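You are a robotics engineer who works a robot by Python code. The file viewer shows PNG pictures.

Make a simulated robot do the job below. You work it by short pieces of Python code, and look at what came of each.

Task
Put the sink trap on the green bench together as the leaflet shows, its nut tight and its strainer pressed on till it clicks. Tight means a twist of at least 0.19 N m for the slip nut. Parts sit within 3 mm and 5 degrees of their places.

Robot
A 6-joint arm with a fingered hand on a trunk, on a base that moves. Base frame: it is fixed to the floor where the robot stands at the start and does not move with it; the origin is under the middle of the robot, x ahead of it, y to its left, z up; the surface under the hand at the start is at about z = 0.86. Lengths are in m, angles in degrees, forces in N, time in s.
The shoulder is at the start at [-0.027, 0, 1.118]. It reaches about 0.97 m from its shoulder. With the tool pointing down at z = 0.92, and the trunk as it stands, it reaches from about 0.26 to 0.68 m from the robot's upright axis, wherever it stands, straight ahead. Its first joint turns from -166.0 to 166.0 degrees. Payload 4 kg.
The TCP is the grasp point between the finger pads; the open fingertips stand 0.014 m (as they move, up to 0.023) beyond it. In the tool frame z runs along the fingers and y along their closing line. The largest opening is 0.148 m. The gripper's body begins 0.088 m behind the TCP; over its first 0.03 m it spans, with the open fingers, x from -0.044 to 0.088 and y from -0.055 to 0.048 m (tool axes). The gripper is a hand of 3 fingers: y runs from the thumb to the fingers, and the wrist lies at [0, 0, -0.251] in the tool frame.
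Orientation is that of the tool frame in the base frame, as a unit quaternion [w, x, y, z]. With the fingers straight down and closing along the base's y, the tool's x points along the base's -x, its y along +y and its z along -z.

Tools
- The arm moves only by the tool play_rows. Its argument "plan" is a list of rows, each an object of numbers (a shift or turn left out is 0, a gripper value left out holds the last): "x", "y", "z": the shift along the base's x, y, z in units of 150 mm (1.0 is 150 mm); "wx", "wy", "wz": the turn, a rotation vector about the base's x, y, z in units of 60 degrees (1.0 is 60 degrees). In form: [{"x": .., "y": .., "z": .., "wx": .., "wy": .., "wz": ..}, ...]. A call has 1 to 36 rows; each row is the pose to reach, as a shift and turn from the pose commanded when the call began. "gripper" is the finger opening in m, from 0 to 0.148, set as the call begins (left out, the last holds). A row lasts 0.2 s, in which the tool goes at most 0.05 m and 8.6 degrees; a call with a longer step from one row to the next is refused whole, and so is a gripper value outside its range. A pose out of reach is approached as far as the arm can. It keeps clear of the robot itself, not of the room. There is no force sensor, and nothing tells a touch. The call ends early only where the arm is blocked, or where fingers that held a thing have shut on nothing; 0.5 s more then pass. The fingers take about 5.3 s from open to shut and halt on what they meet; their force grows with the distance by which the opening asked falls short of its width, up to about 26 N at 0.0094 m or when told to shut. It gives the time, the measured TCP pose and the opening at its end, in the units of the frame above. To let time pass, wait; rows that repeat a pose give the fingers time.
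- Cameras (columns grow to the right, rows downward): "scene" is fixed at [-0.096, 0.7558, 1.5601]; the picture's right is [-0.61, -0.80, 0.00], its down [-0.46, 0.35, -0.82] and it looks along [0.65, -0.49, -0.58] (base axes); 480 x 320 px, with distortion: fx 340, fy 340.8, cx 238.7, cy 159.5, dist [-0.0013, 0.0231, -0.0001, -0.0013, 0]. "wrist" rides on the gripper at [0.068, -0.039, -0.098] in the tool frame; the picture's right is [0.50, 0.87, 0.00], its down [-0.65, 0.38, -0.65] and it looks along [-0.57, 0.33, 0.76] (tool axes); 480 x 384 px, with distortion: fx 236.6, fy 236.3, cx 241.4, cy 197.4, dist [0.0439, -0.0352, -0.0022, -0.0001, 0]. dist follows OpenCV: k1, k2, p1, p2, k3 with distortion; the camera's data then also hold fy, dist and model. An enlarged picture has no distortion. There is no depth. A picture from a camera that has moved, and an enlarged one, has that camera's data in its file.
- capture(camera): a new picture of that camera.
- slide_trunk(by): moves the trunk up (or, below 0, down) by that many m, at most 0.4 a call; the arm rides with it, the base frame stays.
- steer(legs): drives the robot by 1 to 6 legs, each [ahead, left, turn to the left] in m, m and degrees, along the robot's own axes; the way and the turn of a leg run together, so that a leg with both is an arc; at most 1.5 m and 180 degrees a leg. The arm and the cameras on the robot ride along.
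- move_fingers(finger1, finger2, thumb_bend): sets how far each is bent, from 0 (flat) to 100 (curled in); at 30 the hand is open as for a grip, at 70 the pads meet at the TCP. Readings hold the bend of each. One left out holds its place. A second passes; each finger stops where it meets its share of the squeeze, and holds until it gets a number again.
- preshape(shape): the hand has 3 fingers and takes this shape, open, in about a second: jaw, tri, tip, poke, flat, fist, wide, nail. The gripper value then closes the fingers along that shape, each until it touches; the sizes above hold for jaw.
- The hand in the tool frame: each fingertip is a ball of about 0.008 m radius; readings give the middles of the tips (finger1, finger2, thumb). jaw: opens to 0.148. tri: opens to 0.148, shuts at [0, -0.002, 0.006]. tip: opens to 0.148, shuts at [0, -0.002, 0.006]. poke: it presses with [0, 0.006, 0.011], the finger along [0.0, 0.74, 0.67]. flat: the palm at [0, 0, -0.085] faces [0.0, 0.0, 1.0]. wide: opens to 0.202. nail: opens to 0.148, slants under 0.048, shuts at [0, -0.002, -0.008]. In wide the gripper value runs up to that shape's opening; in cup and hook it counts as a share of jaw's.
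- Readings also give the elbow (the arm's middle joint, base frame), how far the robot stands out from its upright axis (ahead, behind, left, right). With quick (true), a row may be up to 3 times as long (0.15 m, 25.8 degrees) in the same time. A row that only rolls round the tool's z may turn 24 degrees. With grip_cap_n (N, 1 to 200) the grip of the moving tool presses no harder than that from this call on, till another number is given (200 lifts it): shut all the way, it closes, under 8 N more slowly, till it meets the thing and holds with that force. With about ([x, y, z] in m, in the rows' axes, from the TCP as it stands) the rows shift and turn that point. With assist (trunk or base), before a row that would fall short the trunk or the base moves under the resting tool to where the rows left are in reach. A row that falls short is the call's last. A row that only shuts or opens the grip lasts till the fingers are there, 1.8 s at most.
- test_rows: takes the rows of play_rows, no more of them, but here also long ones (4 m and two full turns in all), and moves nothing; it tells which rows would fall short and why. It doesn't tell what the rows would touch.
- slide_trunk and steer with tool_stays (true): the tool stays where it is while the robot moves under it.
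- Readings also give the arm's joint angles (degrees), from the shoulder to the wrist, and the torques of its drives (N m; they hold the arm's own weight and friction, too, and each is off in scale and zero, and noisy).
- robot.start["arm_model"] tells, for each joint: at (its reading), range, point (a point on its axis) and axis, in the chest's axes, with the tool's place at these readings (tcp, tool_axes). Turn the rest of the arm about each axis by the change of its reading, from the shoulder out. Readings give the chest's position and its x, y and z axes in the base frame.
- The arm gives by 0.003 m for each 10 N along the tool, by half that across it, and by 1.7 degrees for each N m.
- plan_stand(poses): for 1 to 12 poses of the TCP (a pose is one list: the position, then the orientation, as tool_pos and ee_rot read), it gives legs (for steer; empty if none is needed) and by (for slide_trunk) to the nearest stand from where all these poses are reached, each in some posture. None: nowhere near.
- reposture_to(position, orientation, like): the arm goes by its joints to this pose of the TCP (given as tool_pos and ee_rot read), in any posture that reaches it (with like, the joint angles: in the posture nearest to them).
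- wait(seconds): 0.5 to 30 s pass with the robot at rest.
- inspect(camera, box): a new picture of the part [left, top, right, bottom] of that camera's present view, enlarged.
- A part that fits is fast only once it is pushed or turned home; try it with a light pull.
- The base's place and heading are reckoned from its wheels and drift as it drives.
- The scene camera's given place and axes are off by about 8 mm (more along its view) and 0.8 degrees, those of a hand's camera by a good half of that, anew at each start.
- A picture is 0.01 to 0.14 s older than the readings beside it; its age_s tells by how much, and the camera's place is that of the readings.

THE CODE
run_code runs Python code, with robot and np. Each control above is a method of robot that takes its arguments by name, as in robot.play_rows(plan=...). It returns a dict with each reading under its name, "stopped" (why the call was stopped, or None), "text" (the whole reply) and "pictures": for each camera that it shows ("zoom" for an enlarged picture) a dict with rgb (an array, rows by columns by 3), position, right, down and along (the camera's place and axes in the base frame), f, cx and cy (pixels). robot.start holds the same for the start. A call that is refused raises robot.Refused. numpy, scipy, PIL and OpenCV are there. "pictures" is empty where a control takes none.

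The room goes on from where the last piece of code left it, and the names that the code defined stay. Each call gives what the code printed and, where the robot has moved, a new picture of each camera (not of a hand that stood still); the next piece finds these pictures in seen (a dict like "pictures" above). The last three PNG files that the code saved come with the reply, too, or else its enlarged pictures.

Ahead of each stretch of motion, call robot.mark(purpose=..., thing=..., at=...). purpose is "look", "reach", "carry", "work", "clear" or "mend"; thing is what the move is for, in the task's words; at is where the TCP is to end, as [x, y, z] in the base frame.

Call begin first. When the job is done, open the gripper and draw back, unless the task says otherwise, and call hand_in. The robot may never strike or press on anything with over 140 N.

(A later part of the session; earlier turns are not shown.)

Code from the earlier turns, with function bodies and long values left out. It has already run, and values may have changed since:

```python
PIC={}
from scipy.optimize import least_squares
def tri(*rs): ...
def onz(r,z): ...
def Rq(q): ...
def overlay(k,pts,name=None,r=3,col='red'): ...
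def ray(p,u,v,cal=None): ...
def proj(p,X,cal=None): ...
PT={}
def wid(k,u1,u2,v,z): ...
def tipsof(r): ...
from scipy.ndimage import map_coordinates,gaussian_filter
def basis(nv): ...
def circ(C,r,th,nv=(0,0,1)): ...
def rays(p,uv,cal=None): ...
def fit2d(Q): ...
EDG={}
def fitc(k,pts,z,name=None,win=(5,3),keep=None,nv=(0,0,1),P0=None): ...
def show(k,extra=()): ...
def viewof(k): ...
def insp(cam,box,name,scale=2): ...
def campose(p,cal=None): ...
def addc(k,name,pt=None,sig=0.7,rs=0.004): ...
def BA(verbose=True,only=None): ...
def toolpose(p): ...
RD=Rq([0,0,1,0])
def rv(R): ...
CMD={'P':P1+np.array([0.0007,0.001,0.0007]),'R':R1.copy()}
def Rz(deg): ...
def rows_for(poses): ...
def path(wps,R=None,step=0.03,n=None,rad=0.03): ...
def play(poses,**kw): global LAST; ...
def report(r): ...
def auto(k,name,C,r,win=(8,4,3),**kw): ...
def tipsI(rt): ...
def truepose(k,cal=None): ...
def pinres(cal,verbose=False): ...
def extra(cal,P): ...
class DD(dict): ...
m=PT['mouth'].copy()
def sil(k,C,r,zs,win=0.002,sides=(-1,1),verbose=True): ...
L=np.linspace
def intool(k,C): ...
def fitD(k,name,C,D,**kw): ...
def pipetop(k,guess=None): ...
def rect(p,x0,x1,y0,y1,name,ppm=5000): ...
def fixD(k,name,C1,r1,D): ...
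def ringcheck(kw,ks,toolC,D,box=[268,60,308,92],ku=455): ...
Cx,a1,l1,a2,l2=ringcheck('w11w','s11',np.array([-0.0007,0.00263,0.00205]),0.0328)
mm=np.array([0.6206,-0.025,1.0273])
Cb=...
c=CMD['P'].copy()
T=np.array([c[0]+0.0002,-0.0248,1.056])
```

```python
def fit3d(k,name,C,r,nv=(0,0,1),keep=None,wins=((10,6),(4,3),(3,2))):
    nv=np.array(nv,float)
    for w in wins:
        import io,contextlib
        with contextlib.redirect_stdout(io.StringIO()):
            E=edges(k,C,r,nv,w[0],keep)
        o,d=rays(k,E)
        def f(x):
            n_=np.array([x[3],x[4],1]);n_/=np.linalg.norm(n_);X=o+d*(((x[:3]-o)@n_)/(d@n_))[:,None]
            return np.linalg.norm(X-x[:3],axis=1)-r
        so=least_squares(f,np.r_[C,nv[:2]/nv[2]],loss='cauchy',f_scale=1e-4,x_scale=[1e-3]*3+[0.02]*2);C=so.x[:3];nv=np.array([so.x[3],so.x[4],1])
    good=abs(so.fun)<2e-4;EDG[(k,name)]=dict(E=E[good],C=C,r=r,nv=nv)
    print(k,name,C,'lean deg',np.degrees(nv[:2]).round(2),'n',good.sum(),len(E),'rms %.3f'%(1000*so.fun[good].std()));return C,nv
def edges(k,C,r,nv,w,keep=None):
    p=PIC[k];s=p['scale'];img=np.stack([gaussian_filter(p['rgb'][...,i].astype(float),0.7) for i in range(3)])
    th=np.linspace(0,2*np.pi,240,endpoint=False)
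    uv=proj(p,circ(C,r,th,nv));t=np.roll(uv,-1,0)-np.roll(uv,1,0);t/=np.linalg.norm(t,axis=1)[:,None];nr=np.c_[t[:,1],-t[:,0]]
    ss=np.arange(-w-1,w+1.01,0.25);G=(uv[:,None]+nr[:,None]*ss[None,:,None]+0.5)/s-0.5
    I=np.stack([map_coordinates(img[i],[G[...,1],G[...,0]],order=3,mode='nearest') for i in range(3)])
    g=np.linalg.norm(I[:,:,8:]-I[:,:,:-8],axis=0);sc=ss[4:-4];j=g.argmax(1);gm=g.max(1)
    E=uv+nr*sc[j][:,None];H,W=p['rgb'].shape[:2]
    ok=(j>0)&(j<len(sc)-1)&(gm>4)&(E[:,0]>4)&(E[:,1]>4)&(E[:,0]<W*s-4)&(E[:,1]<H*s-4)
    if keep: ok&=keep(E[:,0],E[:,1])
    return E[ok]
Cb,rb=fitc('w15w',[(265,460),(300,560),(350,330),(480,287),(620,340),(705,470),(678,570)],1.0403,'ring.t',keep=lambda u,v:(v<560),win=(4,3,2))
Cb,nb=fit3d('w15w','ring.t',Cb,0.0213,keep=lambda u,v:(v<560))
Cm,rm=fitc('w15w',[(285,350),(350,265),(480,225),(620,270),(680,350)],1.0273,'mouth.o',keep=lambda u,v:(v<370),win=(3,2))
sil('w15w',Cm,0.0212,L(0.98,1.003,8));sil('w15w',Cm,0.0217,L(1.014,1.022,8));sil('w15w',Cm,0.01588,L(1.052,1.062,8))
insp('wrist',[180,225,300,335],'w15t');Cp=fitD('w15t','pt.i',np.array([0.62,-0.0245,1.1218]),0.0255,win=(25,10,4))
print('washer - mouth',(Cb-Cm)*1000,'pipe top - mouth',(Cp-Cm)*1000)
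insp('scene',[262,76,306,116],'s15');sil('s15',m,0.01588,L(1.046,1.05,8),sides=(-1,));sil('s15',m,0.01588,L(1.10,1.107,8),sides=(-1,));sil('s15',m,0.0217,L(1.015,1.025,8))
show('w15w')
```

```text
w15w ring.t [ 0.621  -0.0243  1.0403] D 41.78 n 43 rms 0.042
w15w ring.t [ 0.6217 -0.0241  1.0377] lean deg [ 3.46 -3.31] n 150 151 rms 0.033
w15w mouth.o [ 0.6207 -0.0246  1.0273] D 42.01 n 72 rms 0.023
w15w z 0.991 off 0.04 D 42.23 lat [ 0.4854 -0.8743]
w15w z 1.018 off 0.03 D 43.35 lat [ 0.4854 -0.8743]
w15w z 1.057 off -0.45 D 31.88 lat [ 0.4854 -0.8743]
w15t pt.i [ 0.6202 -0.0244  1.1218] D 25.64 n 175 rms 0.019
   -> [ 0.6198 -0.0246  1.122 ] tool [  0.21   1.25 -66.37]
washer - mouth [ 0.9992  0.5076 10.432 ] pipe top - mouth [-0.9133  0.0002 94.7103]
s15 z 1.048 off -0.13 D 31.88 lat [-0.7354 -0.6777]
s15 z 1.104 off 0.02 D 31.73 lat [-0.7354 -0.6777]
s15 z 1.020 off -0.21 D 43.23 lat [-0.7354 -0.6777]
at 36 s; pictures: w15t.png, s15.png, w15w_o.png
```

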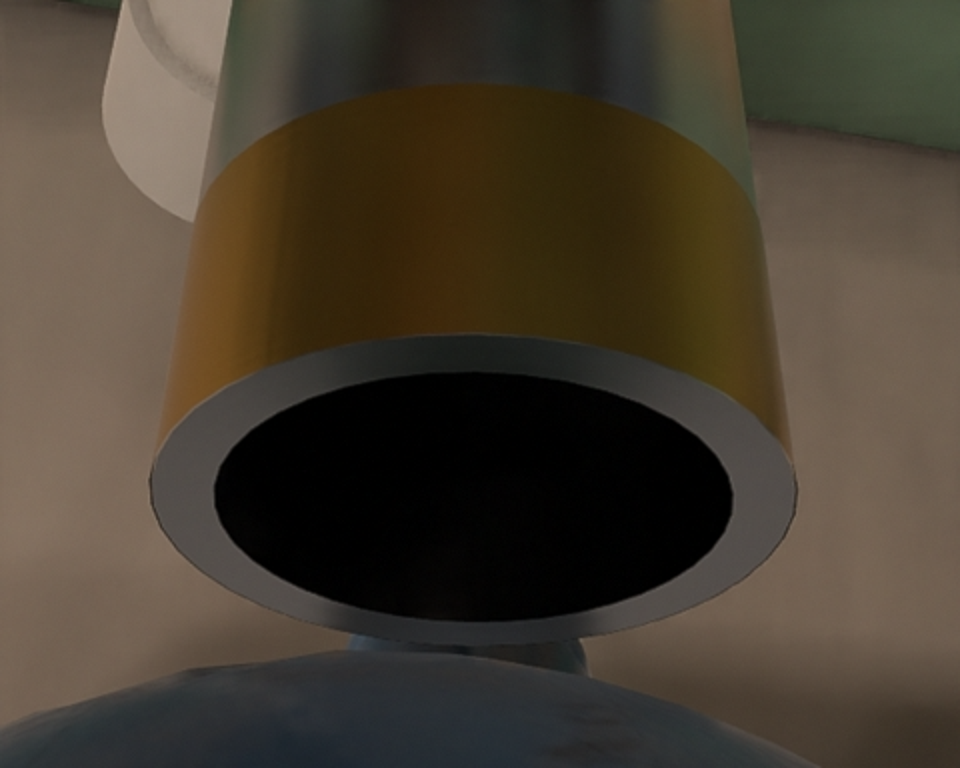

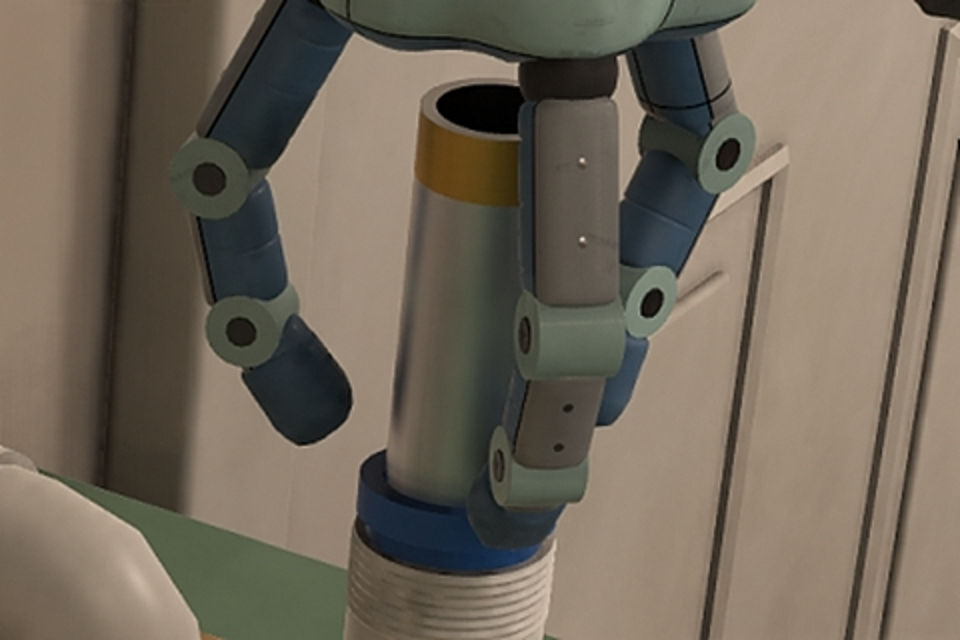

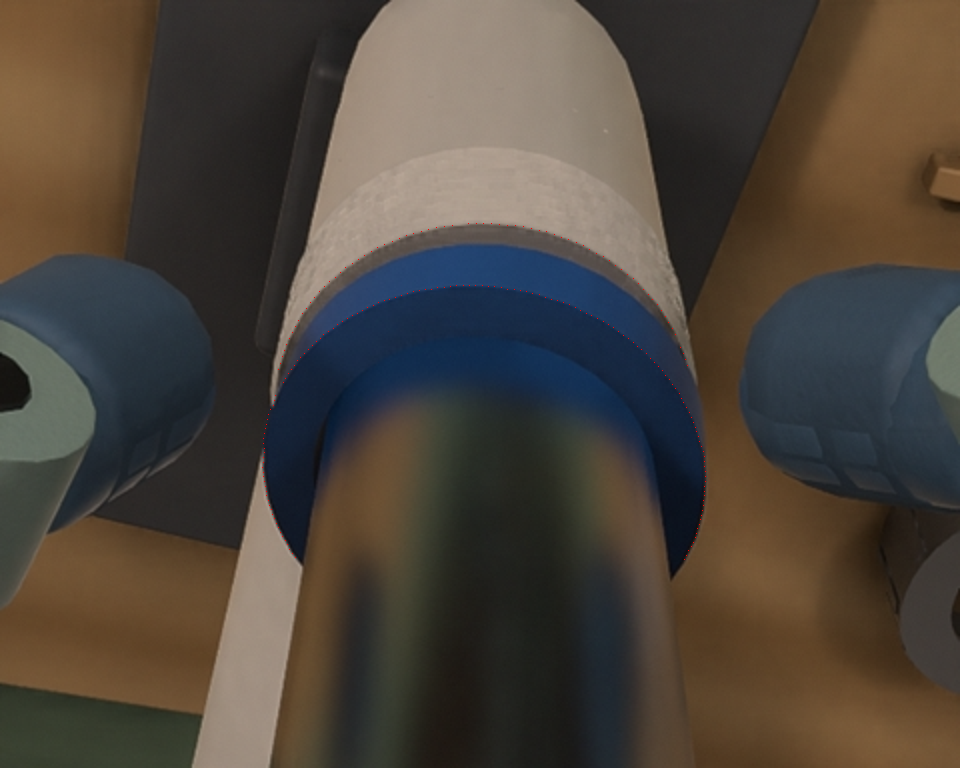

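```python
c=CMD['P']+[0.0006,0.0003,0.001]
robot.mark(purpose='mend',thing='washer',at=[float(c[0]),float(c[1]),1.046])
play([(c,RD)]*1+[(c+[0,0,-0.0001*i],RD) for i in range(1,5)],gripper=0.030,grip_cap_n=8)
insp('wrist',[180,90,300,210],'w16w');insp('scene',[272,98,296,114],'s16b')
insp('wrist',[180,225,300,335],'w16t');Cp=fitD('w16t','pt.i',np.array([0.62,-0.0245,1.1218]),0.0255,win=(25,10,4))
sil('w16w',Cm,0.0212,L(0.98,1.003,8));sil('w16w',Cm,0.01588,L(1.066,1.07,8))
```

```text
t 37.6  cmd [ 0.6208 -0.0245  1.0566] read-cmd [-1.2 -0.4  0.1] cam-cmd [-0.3 -0.8  0.2] rot [ 0.15  0.12 -0.21]
  grip 0.0324 [64.0, 63.0, 61.0] [[0.019, 0.0097, 0.0041], [-0.0188, 0.0103, 0.0044], [-0.0004, -0.0225, 0.0043]] 
  q [-11.7, 9.3, 0.0, 105.7, -1.7, 57.1, -77.6] tau [0.53, -12.96, -0.5, -7.36, 0.0, -0.1, 0.03]
w16t pt.i [ 0.6214 -0.025   1.1218] D 28.07 n 58 rms 0.118
   -> [ 0.6149 -0.0285  1.1255] tool [  5.79  -3.09 -68.76]
w16w z 0.991 off 0.39 D 42.45 lat [ 0.4828 -0.8757]
w16w z 1.068 off 1.30 D 31.76 lat [ 0.4828 -0.8757]
at 38 s; pictures: scene, wrist, w16w.png, s16b.png, w16t.png
```

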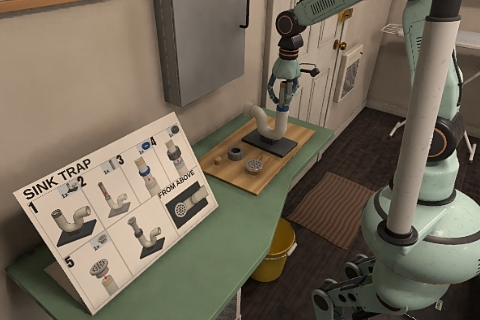

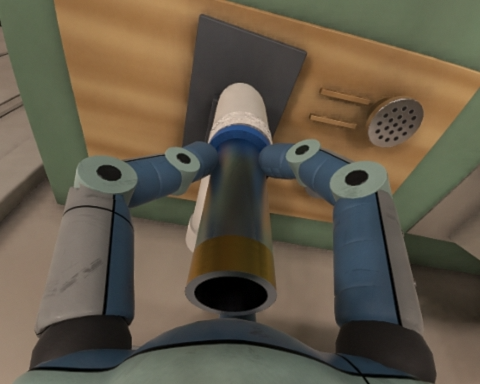

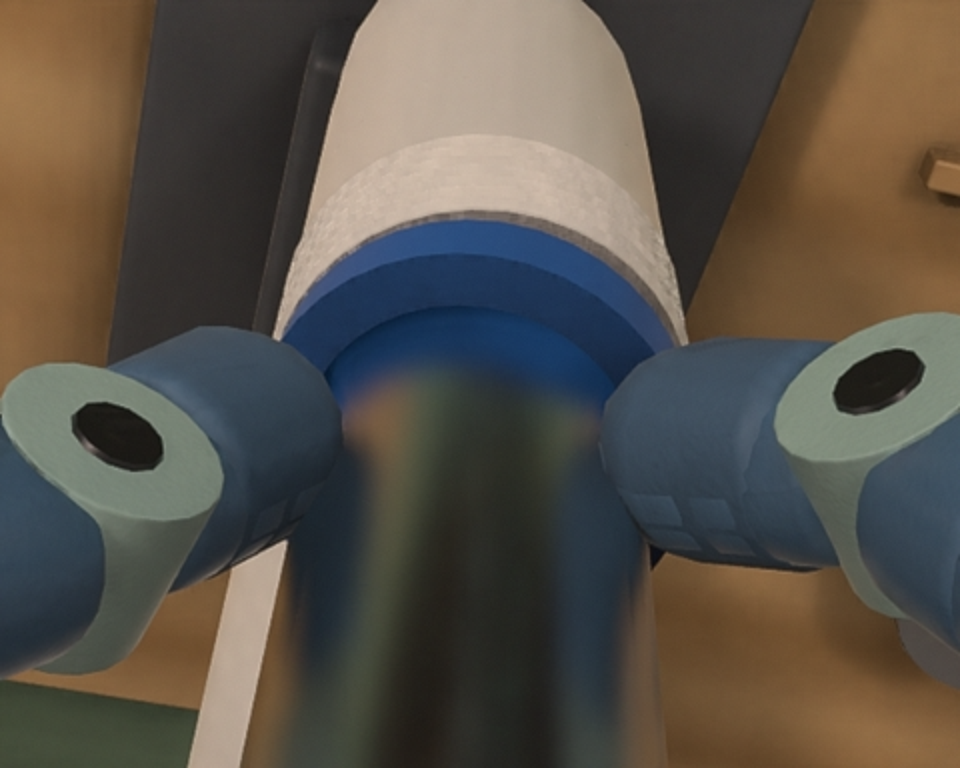

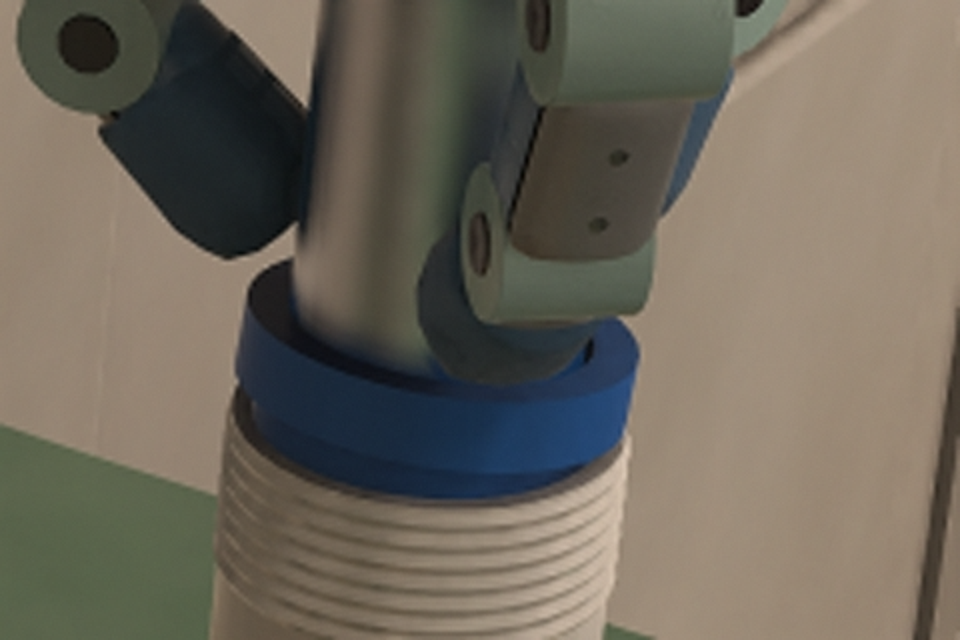

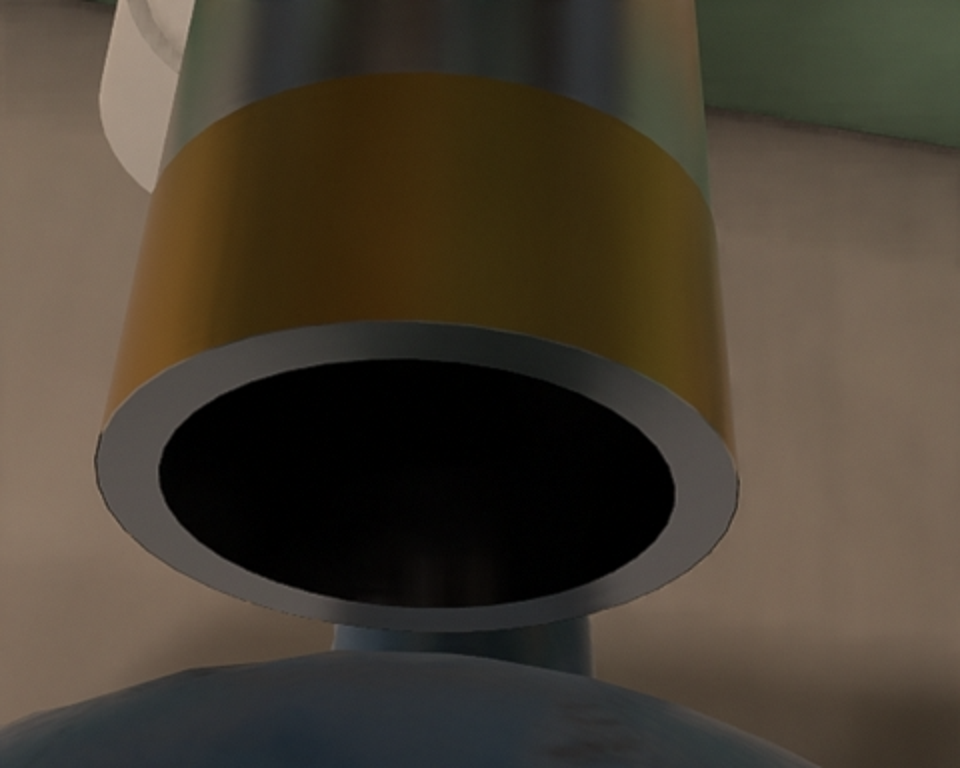

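```python
c=CMD['P']+[-0.0002,0.0004,0];T=np.array([c[0],c[1],1.045])
robot.mark(purpose='work',thing='washer',at=T.tolist())
play(path([T],n=6))
insp('wrist',[180,90,300,210],'w17w');insp('scene',[272,98,296,114],'s17b')
sil('w17w',Cm,0.0212,L(0.98,1.003,8));sil('w17w',Cm,0.01588,L(1.056,1.06,8))
```

```text
t 39.1  cmd [ 0.6206 -0.0241  1.045 ] read-cmd [ 0.3 -0.1  3.9] cam-cmd [-0.   0.8  3.2] rot [ 0.12 -0.09 -0.16]
  grip 0.0322 [64.0, 63.0, 61.0] [[0.019, 0.0097, 0.0041], [-0.019, 0.0118, 0.0042], [-0.0004, -0.0225, 0.0043]] 
  q [-11.8, 10.0, 0.0, 106.4, -1.8, 55.7, -77.3] tau [0.06, -9.03, -0.32, -5.2, 0.05, -0.5, 0.04]
w17w z 0.991 off -0.34 D 42.05 lat [ 0.4616 -0.8871]
w17w z 1.058 off -0.51 D 31.51 lat [ 0.4616 -0.8871]
at 39 s; pictures: scene, wrist, w17w.png, s17b.png
```

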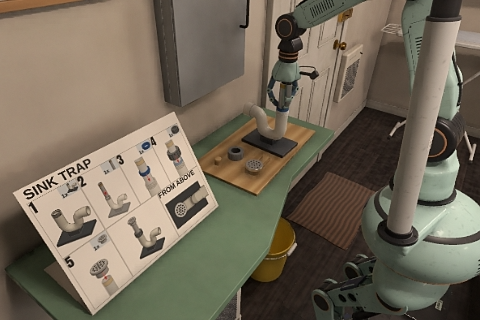

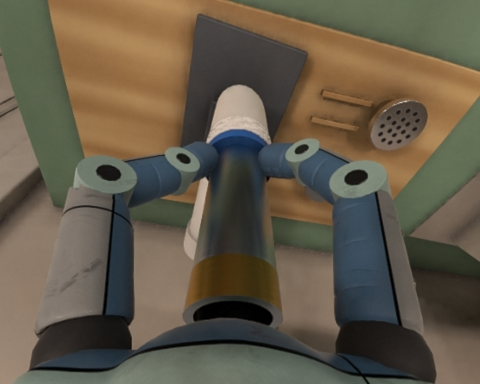

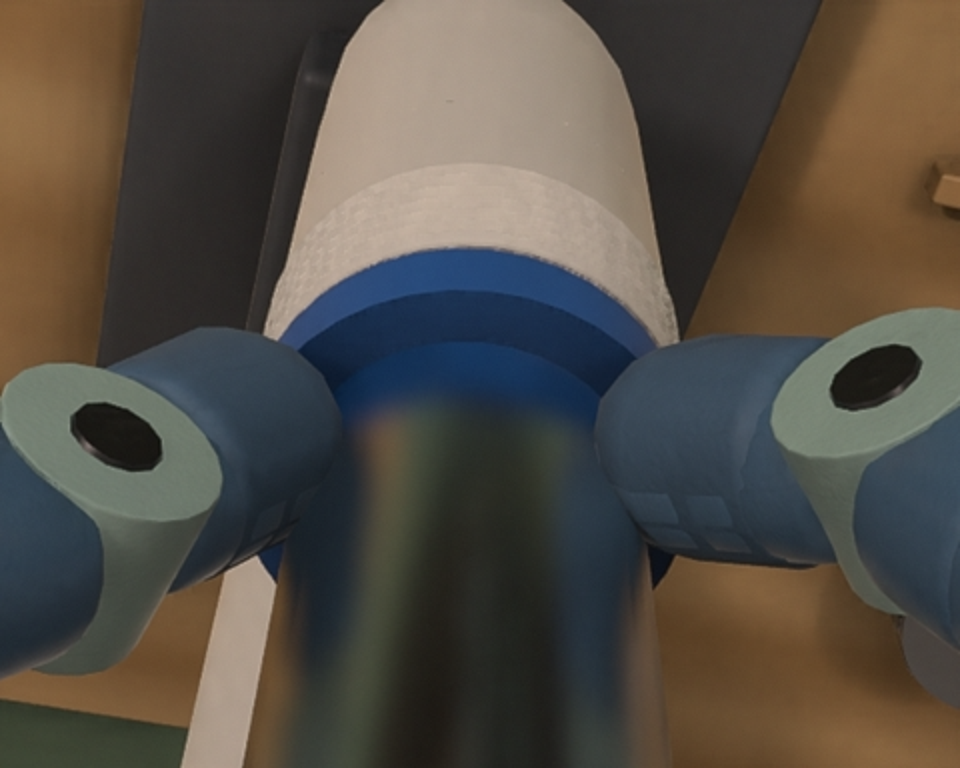

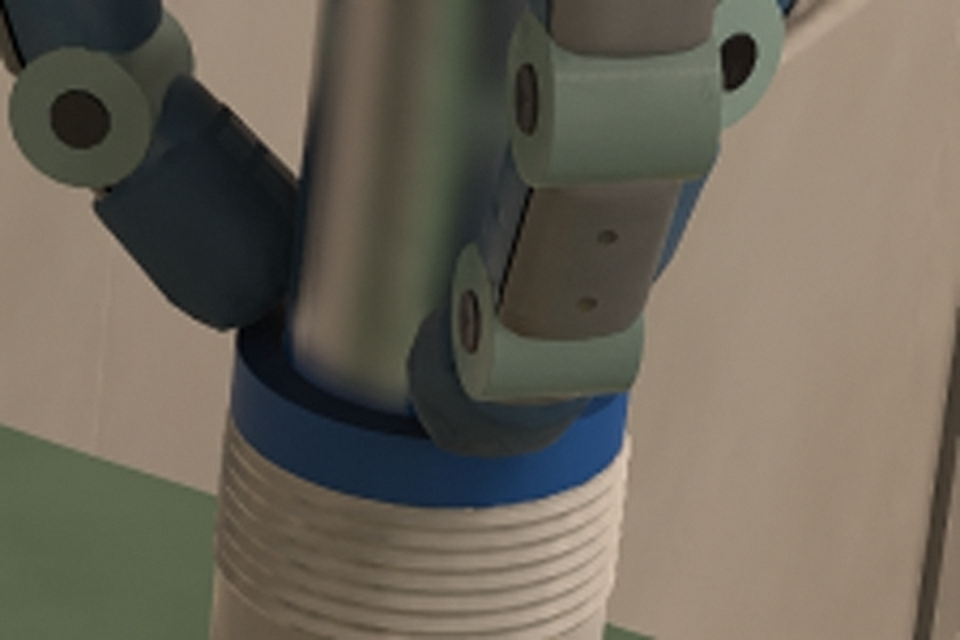

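```python
n_=PT['nut']
so=least_squares(lambda x:[np.linalg.norm(onz(ray('w2n',*uv),x[0])[:2]-n_[:2])-0.01635 for uv in [(352,400),(400,495),(450,535)]],[0.895],x_scale=1e-3);print('flange',n_[2]-so.x,so.fun)
c=CMD['P'].copy()
robot.mark(purpose='clear',thing='washer',at=[float(c[0]),float(c[1]),1.16])
play([(c+[0,0,0.0015],RD),(c+[0,0,0.003],RD)],gripper=0.072)
T=np.array([0.6682,0.1392,0.938])
robot.mark(purpose='reach',thing='slip nut',at=[0.6682,0.1392,0.898])
play(path([[c[0],c[1],1.175],[0.66,0.135,1.15],[T[0],T[1],1.0],T],R=RD,step=0.04,rad=0.03))
insp('wrist',[170,80,310,200],'w18n');insp('scene',[262,76,306,116],'s18')
P,R=truepose('w18n');Cx=fitD('w18n','nut.i',n_,0.0328,win=(20,8,3));auto('w18n','nut.o',Cx,0.0275,win=(5,3))
```

```text
flange [0.0057] [-0.0002 -0.      0.0002]
t 40.1  cmd [ 0.6206 -0.0241  1.048 ] read-cmd [ 0.3 -0.2  1.2] cam-cmd [ 0.8 -0.2 -0.3] rot [ 0.24  0.02 -0.17]
  grip 0.0697 [51.0, 52.0, 51.0] [[0.0376, 0.0225, 0.0062], [-0.0361, 0.0216, 0.0059], [0.0009, -0.0431, 0.0059]] 
  q [-11.7, 10.0, 0.0, 106.4, -1.7, 55.8, -77.4] tau [0.08, -13.3, -0.83, -7.49, -0.05, -0.02, 0.05]
t 44.2  cmd [0.6682 0.1392 0.938 ] read-cmd [ 0.9 -1.4  0. ] cam-cmd [ 1.1 -0.9 -1.6] rot [ 0.13  0.15 -0.26]
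  grip 0.071 [50.0, 51.0, 51.0] [[0.0376, 0.0225, 0.0062], [-0.0373, 0.0215, 0.0059], [0.0001, -0.0444, 0.0066]] 
  q [-27.4, 32.5, 0.0, 90.2, -4.6, 50.2, -60.0] tau [-1.07, -19.32, -0.4, -6.32, -0.05, -0.12, 0.09]
w18n nut.i [0.6667 0.1375 0.8988] D 32.45 n 178 rms 0.023
   -> [0.6675 0.1379 0.8973] tool [ 1.75 -0.54 39.13]
w18n nut.o [0.6674 0.1379 0.8973] D 54.63 n 122 rms 0.035
at 44 s; pictures: scene, wrist, w18n.png, s18.png
```

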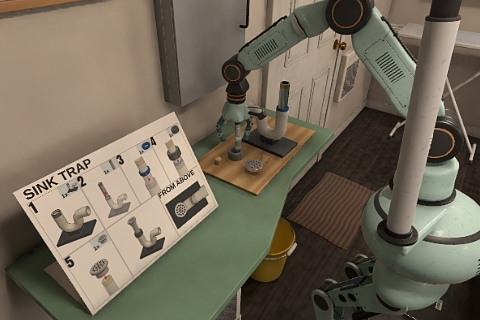

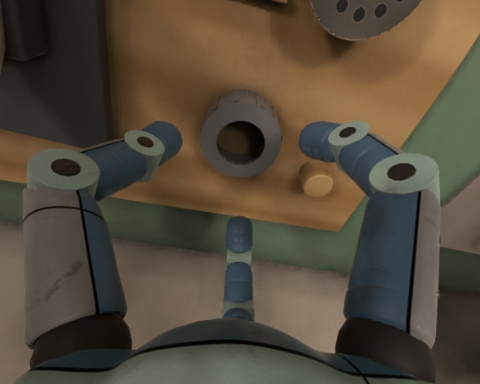

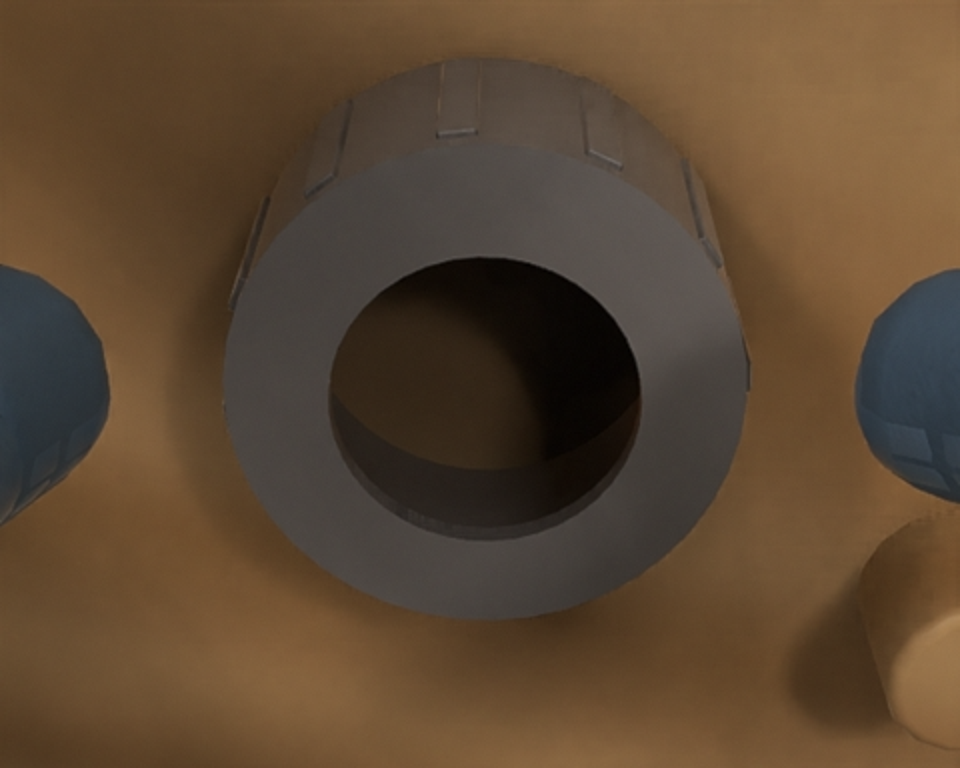

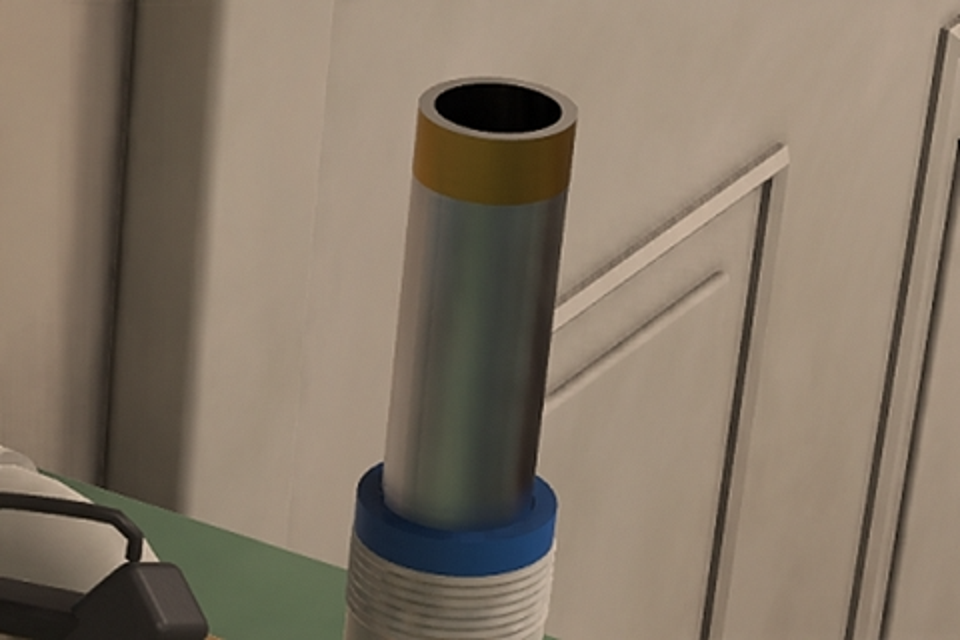

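```python
so=least_squares(lambda x:[np.linalg.norm(onz(ray('w18n',485,526),x[0])[:2]-Cx[:2])-0.0164],[0.895],x_scale=1e-3);print('flange',Cx[2]-so.x)
so=least_squares(lambda x:[np.linalg.norm(onz(ray('w18n',505,59),x[0])[:2]-Cx[:2])-0.0273],[0.87],x_scale=1e-3);print('height',Cx[2]-so.x,'inner r',np.linalg.norm(onz(ray('w18n',485,469),so.x[0])[:2]-Cx[:2]))
Cpt,_=fitc('s18',[(434,106),(497,83),(561,109),(497,132)],1.1218,'ptop.i');sil('s18',m,0.01588,L(1.046,1.05,8));sil('s18',m,0.01588,L(1.10,1.107,8));sil('s18',m,0.0217,L(1.015,1.025,8))
T=CMD['P']+[-0.0016,-0.0005,-0.0406]
robot.mark(purpose='reach',thing='slip nut',at=T.tolist())
play(path([T],n=5),gripper=0.066)
play([(T,RD)],gripper=0.0,grip_cap_n=16)
insp('wrist',[160,110,320,245],'w19n');P,R=truepose('w19n')
Cx=fitD('w19n','nut.i',P+R@[0,0,-0.0015],0.0328,win=(25,8,3))
```

```text
flange [0.003]
height [0.0257] inner r 0.022304506773493143
s18 ptop.i [ 0.6206 -0.0246  1.1218] D 25.57 n 176 rms 0.071
s18 z 1.048 off -0.58 D 31.81 lat [-0.7354 -0.6777]
s18 z 1.104 off -0.39 D 31.73 lat [-0.7354 -0.6777]
s18 z 1.020 off -0.21 D 43.27 lat [-0.7354 -0.6777]
t 45.6  cmd [0.6666 0.1387 0.8974] read-cmd [ 0.2 -2.6  0.8] cam-cmd [ 0.2 -1.9  0.4] rot [ 0.1   0.11 -0.23]
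  grip 0.0658 [52.0, 52.0, 52.0] [[0.0345, 0.0199, 0.0062], [-0.0349, 0.0201, 0.0066], [0.0001, -0.0406, 0.0061]] 
  q [-27.2, 35.9, 0.0, 91.9, -4.9, 45.2, -59.6] tau [-0.99, -19.03, -0.29, -6.45, -0.04, -0.11, 0.07]
t 46.9  cmd [0.6666 0.1387 0.8974] read-cmd [ 0.1 -2.5  1. ] cam-cmd [ 0.1 -1.8  0.7] rot [ 0.12  0.09 -0.22]
  grip 0.0518 [58.0, 57.0, 56.0] [[0.0278, 0.0161, 0.0055], [-0.0279, 0.0156, 0.0052], [0.0002, -0.033, 0.0045]] 
  q [-27.2, 35.8, 0.0, 91.9, -4.9, 45.2, -59.6] tau [-0.9, -18.83, -0.44, -6.49, 0.09, -0.03, 0.02]
w19n nut.i [0.6682 0.1368 0.8996] D 32.98 n 180 rms 0.054
   -> [0.6679 0.1366 0.9001] tool [-1.15 -0.31 -2.06]
at 47 s; pictures: scene, wrist, w19n.png
```

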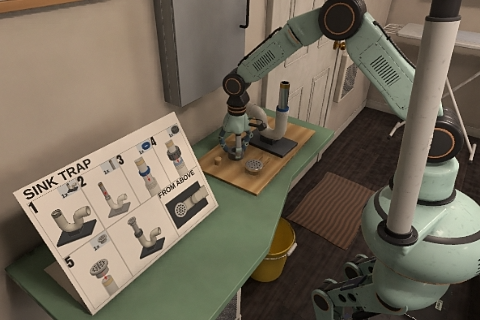

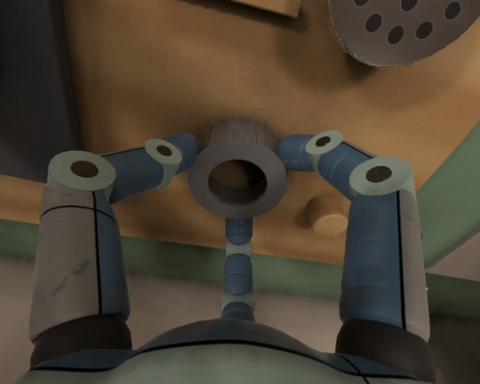

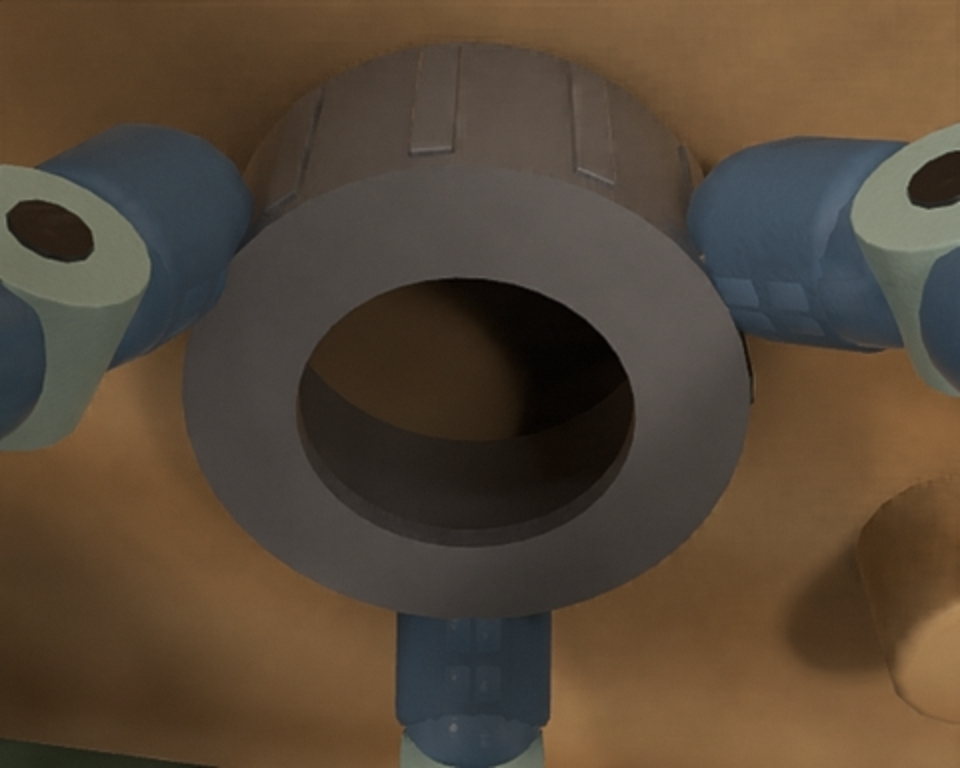

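```python
c=CMD['P'].copy();T=np.array([0.6192,-0.0246,1.127])
robot.mark(purpose='carry',thing='slip nut',at=[0.6192,-0.0246,1.05])
play(path([[c[0],c[1],1.0],[0.645,0.10,1.17],[T[0],T[1],1.185],T],step=0.04,rad=0.03))
insp('wrist',[160,110,320,245],'w20n');P,R=truepose('w20n')
Cx=fitD('w20n','nut.i',P+R@[-0.00115,-0.0003,-0.002],0.0328,win=(10,5,3));Cx3,nx=fit3d('w20n','nut.o',Cx,0.0273);print(intool('w20n',Cx3))
insp('scene',[268,60,308,92],'s20')
```

```text
t 50.6  cmd [ 0.6192 -0.0246  1.127 ] read-cmd [ 0.5 -1.2 -0.2] cam-cmd [ 1.1  0.  -0.4] rot [ 0.15  0.15 -0.21]
  grip 0.0518 [58.0, 57.0, 56.0] [[0.0278, 0.0161, 0.0055], [-0.0283, 0.0162, 0.0051], [0.0002, -0.033, 0.0045]] 
  q [-12.0, 5.4, 0.0, 98.9, -1.6, 67.9, -77.6] tau [0.04, -12.47, -0.42, -7.89, -0.07, -0.05, 0.06]
w20n nut.i [ 0.6214 -0.0249  1.1286] D 32.81 n 134 rms 0.046
   -> [ 0.6214 -0.0249  1.1287] tool [-1.1  -0.32 -2.03]
w20n nut.o [ 0.6214 -0.025   1.1287] lean deg [ 0.36 -0.47] n 205 209 rms 0.047
[-1.09 -0.38 -2.05]
at 51 s; pictures: scene, wrist, w20n.png, s20.png
```

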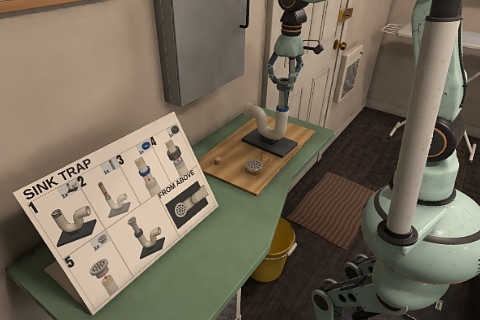

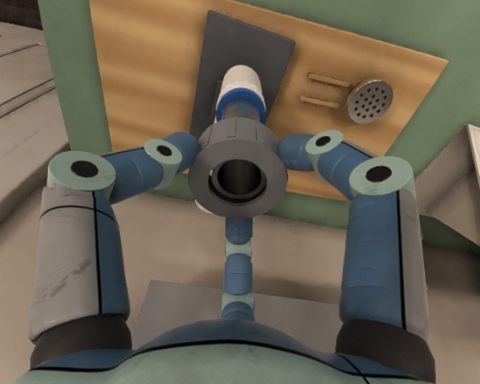

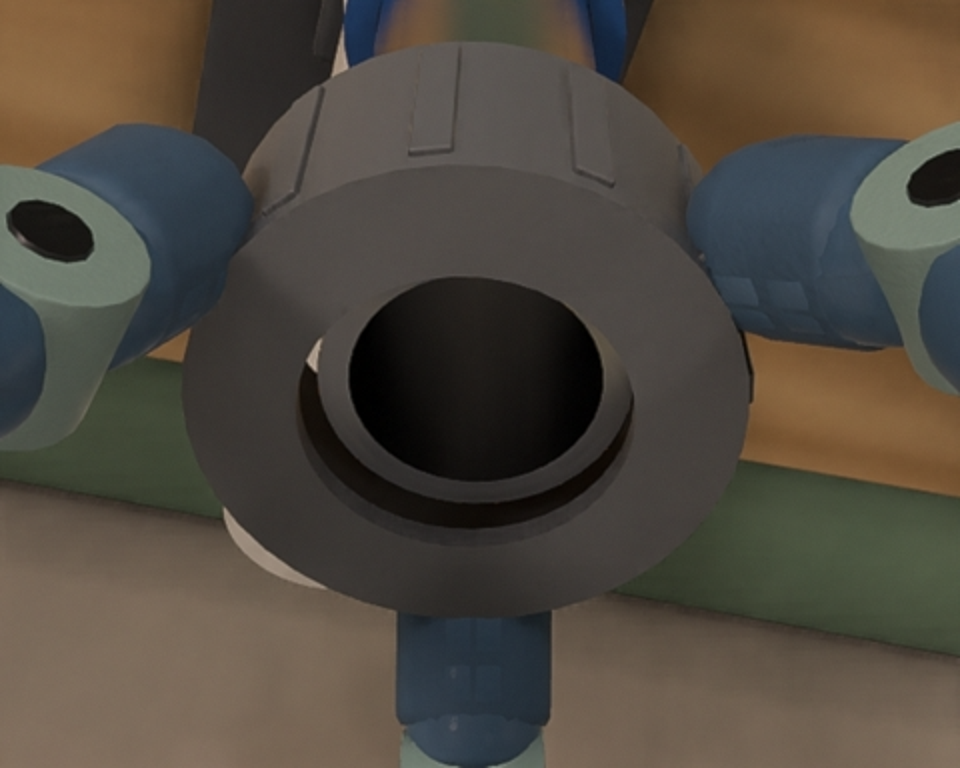

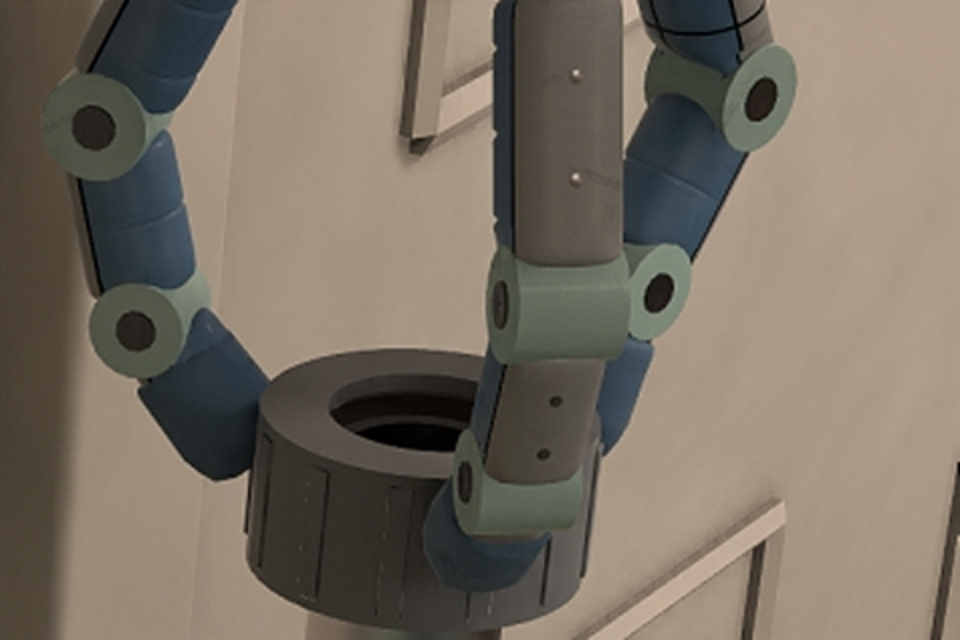

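```python
C2,r2=fitc('w20n',[(349,380),(477,482),(603,380),(390,300),(570,305)],1.1218,'pt.i',keep=lambda u,v:(v>300))
Cp=fixD('w20n','pt.i',C2,r2,0.0255);print('wrist only',(Cp-Cx)*1000)
l2=np.array([0.5,-0.866]);a2=(Cp-Cx)[:2]@l2
b1,l1=sil('s20',m,0.0273,L(1.104,1.106,5),win=0.0015)
Cs,_=fitc('s20',[(330,410),(400,375),(470,379),(400,447),(445,452)],1.1287,'nut.i',keep=lambda u,v:u<450,win=(3,2))
Cs2,_=fitc('s20',[(259,405),(330,357),(400,348),(470,353),(400,475),(310,455)],1.1287,'nut.o',keep=lambda u,v:u<450,win=(3,2))
print((Cs-m)[:2]@l1*1000,(Cs2-m)[:2]@l1*1000,'pipe',(Cpt-m)[:2]@l1*1000)
e=np.linalg.solve([l1,l2],[(Cpt-m)[:2]@l1-b1,a2]);print(e*1000)
```

```text
w20n pt.i [ 0.6213 -0.024   1.1218] D 25.64 n 139 rms 0.019
   -> [ 0.6209 -0.0242  1.1224] tool [-0.61  0.39  4.23]
wrist only [-0.5026  0.7355 -6.2541]
s20 z 1.105 off 0.39 D 55.05 lat [-0.7354 -0.6777]
s20 nut.i [ 0.6209 -0.0252  1.1287] D 31.84 n 93 rms 0.073
s20 nut.o [ 0.6211 -0.0251  1.1287] D 53.22 n 78 rms 0.071
-0.16056915210688802 -0.3849611742264703 pipe -0.34031344715578715
[0.0347 1.0458]
at 51 s; pictures: none, as the robot has not moved
```

```python
play(path([CMD['P']+[-0.00015,0.0008,-0.002]],n=2))
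def nutcheck(k):
    insp('wrist',[160,110,320,245],k);P,R=truepose(k)
    Cx3,nx=fit3d(k,'nut.o',P+R@[-0.0011,-0.00035,-0.00205],0.0273);print(intool(k,Cx3))
    return Cx3,nx
Cx,nx=nutcheck('w21n')
Cp=fitD('w21n','pt.i',Cx+[0,0,-0.0043],0.0255,win=(14,6,3),keep=lambda u,v:v>310);print((Cp-Cx)*1000)
insp('scene',[268,60,308,92],'s21');b1,l1=sil('s21',m,0.0273,L(1.102,1.104,5),win=0.0015)
```

```text
t 51.4  cmd [ 0.619  -0.0238  1.125 ] read-cmd [1.  0.6 0.3] cam-cmd [ 1.1 -0.4  0.1] rot [ 0.12  0.1  -0.11]
  grip 0.0518 [58.0, 57.0, 56.0] [[0.0278, 0.0161, 0.0055], [-0.0283, 0.0162, 0.0051], [0.0002, -0.033, 0.0045]] 
  q [-12.1, 5.5, 0.0, 99.0, -1.6, 67.7, -77.4] tau [-0.02, -11.86, -0.57, -8.0, 0.04, -0.04, 0.01]
w21n nut.o [ 0.6212 -0.0246  1.1271] lean deg [ 0.31 -0.43] n 208 211 rms 0.049
[-1.08 -0.38 -2.06]
w21n pt.i [ 0.6204 -0.025   1.1228] D 25.40 n 133 rms 0.020
   -> [ 0.6207 -0.0249  1.1224] tool [-0.58 -0.69  2.65]
[-0.5138 -0.3011 -4.7081]
s21 z 1.103 off -0.48 D 55.11 lat [-0.7354 -0.6777]
at 51 s; pictures: scene, wrist, w21n.png, s21.png
```

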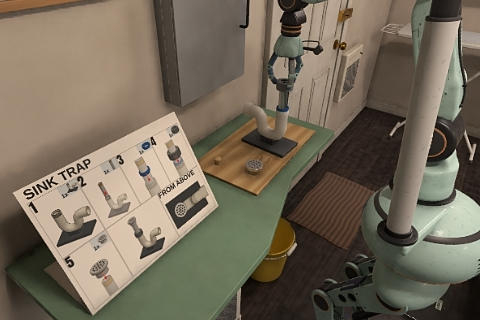

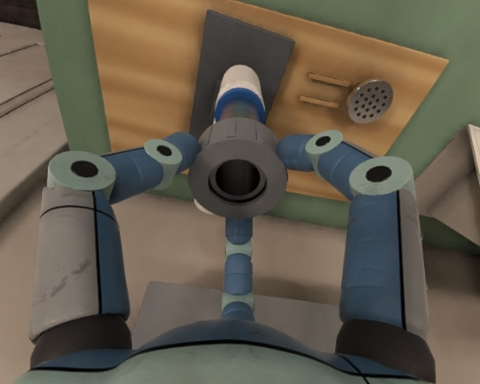

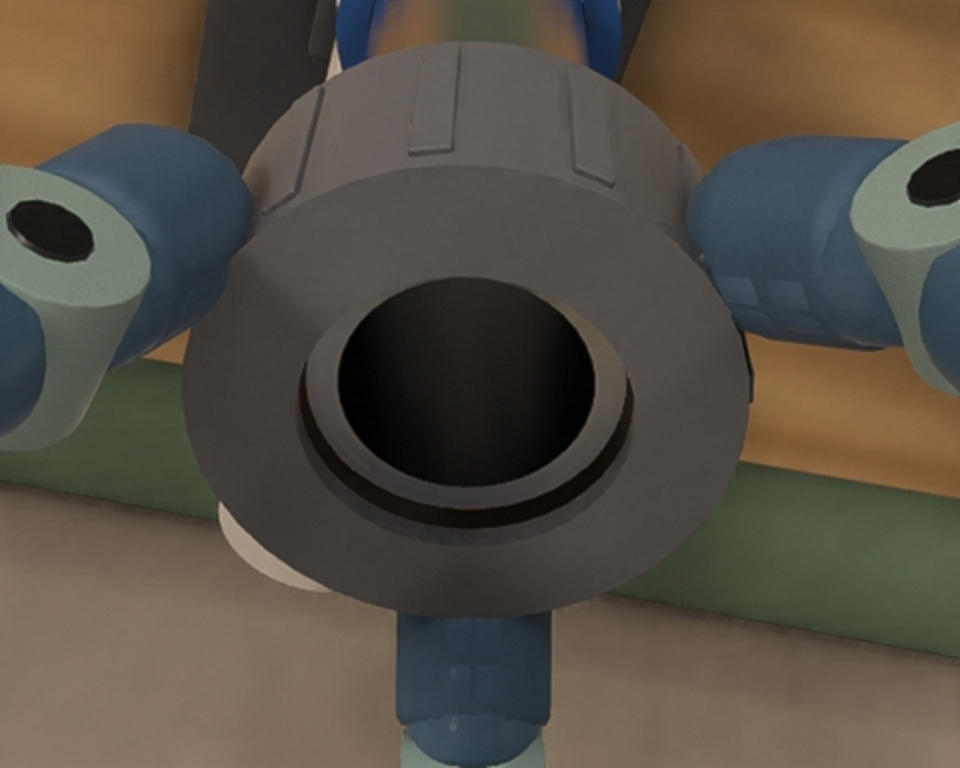

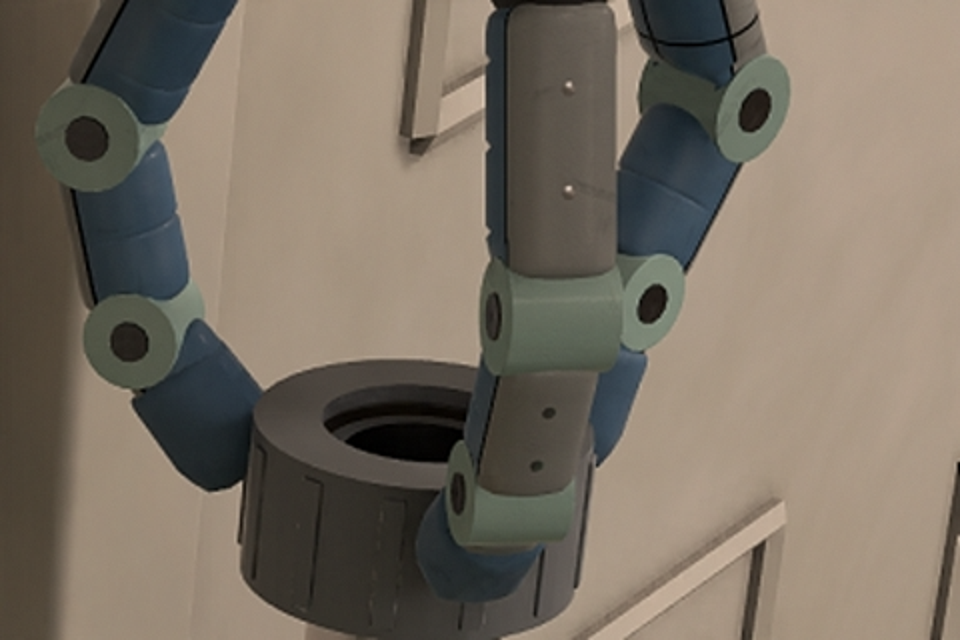

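```python
c=CMD['P']+[-0.0002,-0.0001,0]
play([(c+[0,0,dz],RD) for dz in (-0.0007,-0.002,-0.004,-0.007,-0.010)])
Cx,nx=nutcheck('w22n')
```

```text
t 52.6  cmd [ 0.6189 -0.0239  1.115 ] read-cmd [ 0.5 -0.7  0.7] cam-cmd [ 1.9 -1.7  0.1] rot [ 0.22  0.13 -0.1 ]
  grip 0.0518 [58.0, 57.0, 56.0] [[0.0278, 0.0161, 0.0055], [-0.0283, 0.0162, 0.0051], [0.0002, -0.033, 0.0045]] 
  q [-12.0, 5.8, 0.0, 100.3, -1.6, 66.0, -77.5] tau [0.67, -12.09, -0.64, -7.92, -0.01, -0.07, 0.02]
w22n nut.o [ 0.6219 -0.026   1.1171] lean deg [ 0.31 -0.53] n 187 190 rms 0.039
[-1.1  -0.37 -2.03]
at 53 s; pictures: scene, wrist, w22n.png
```

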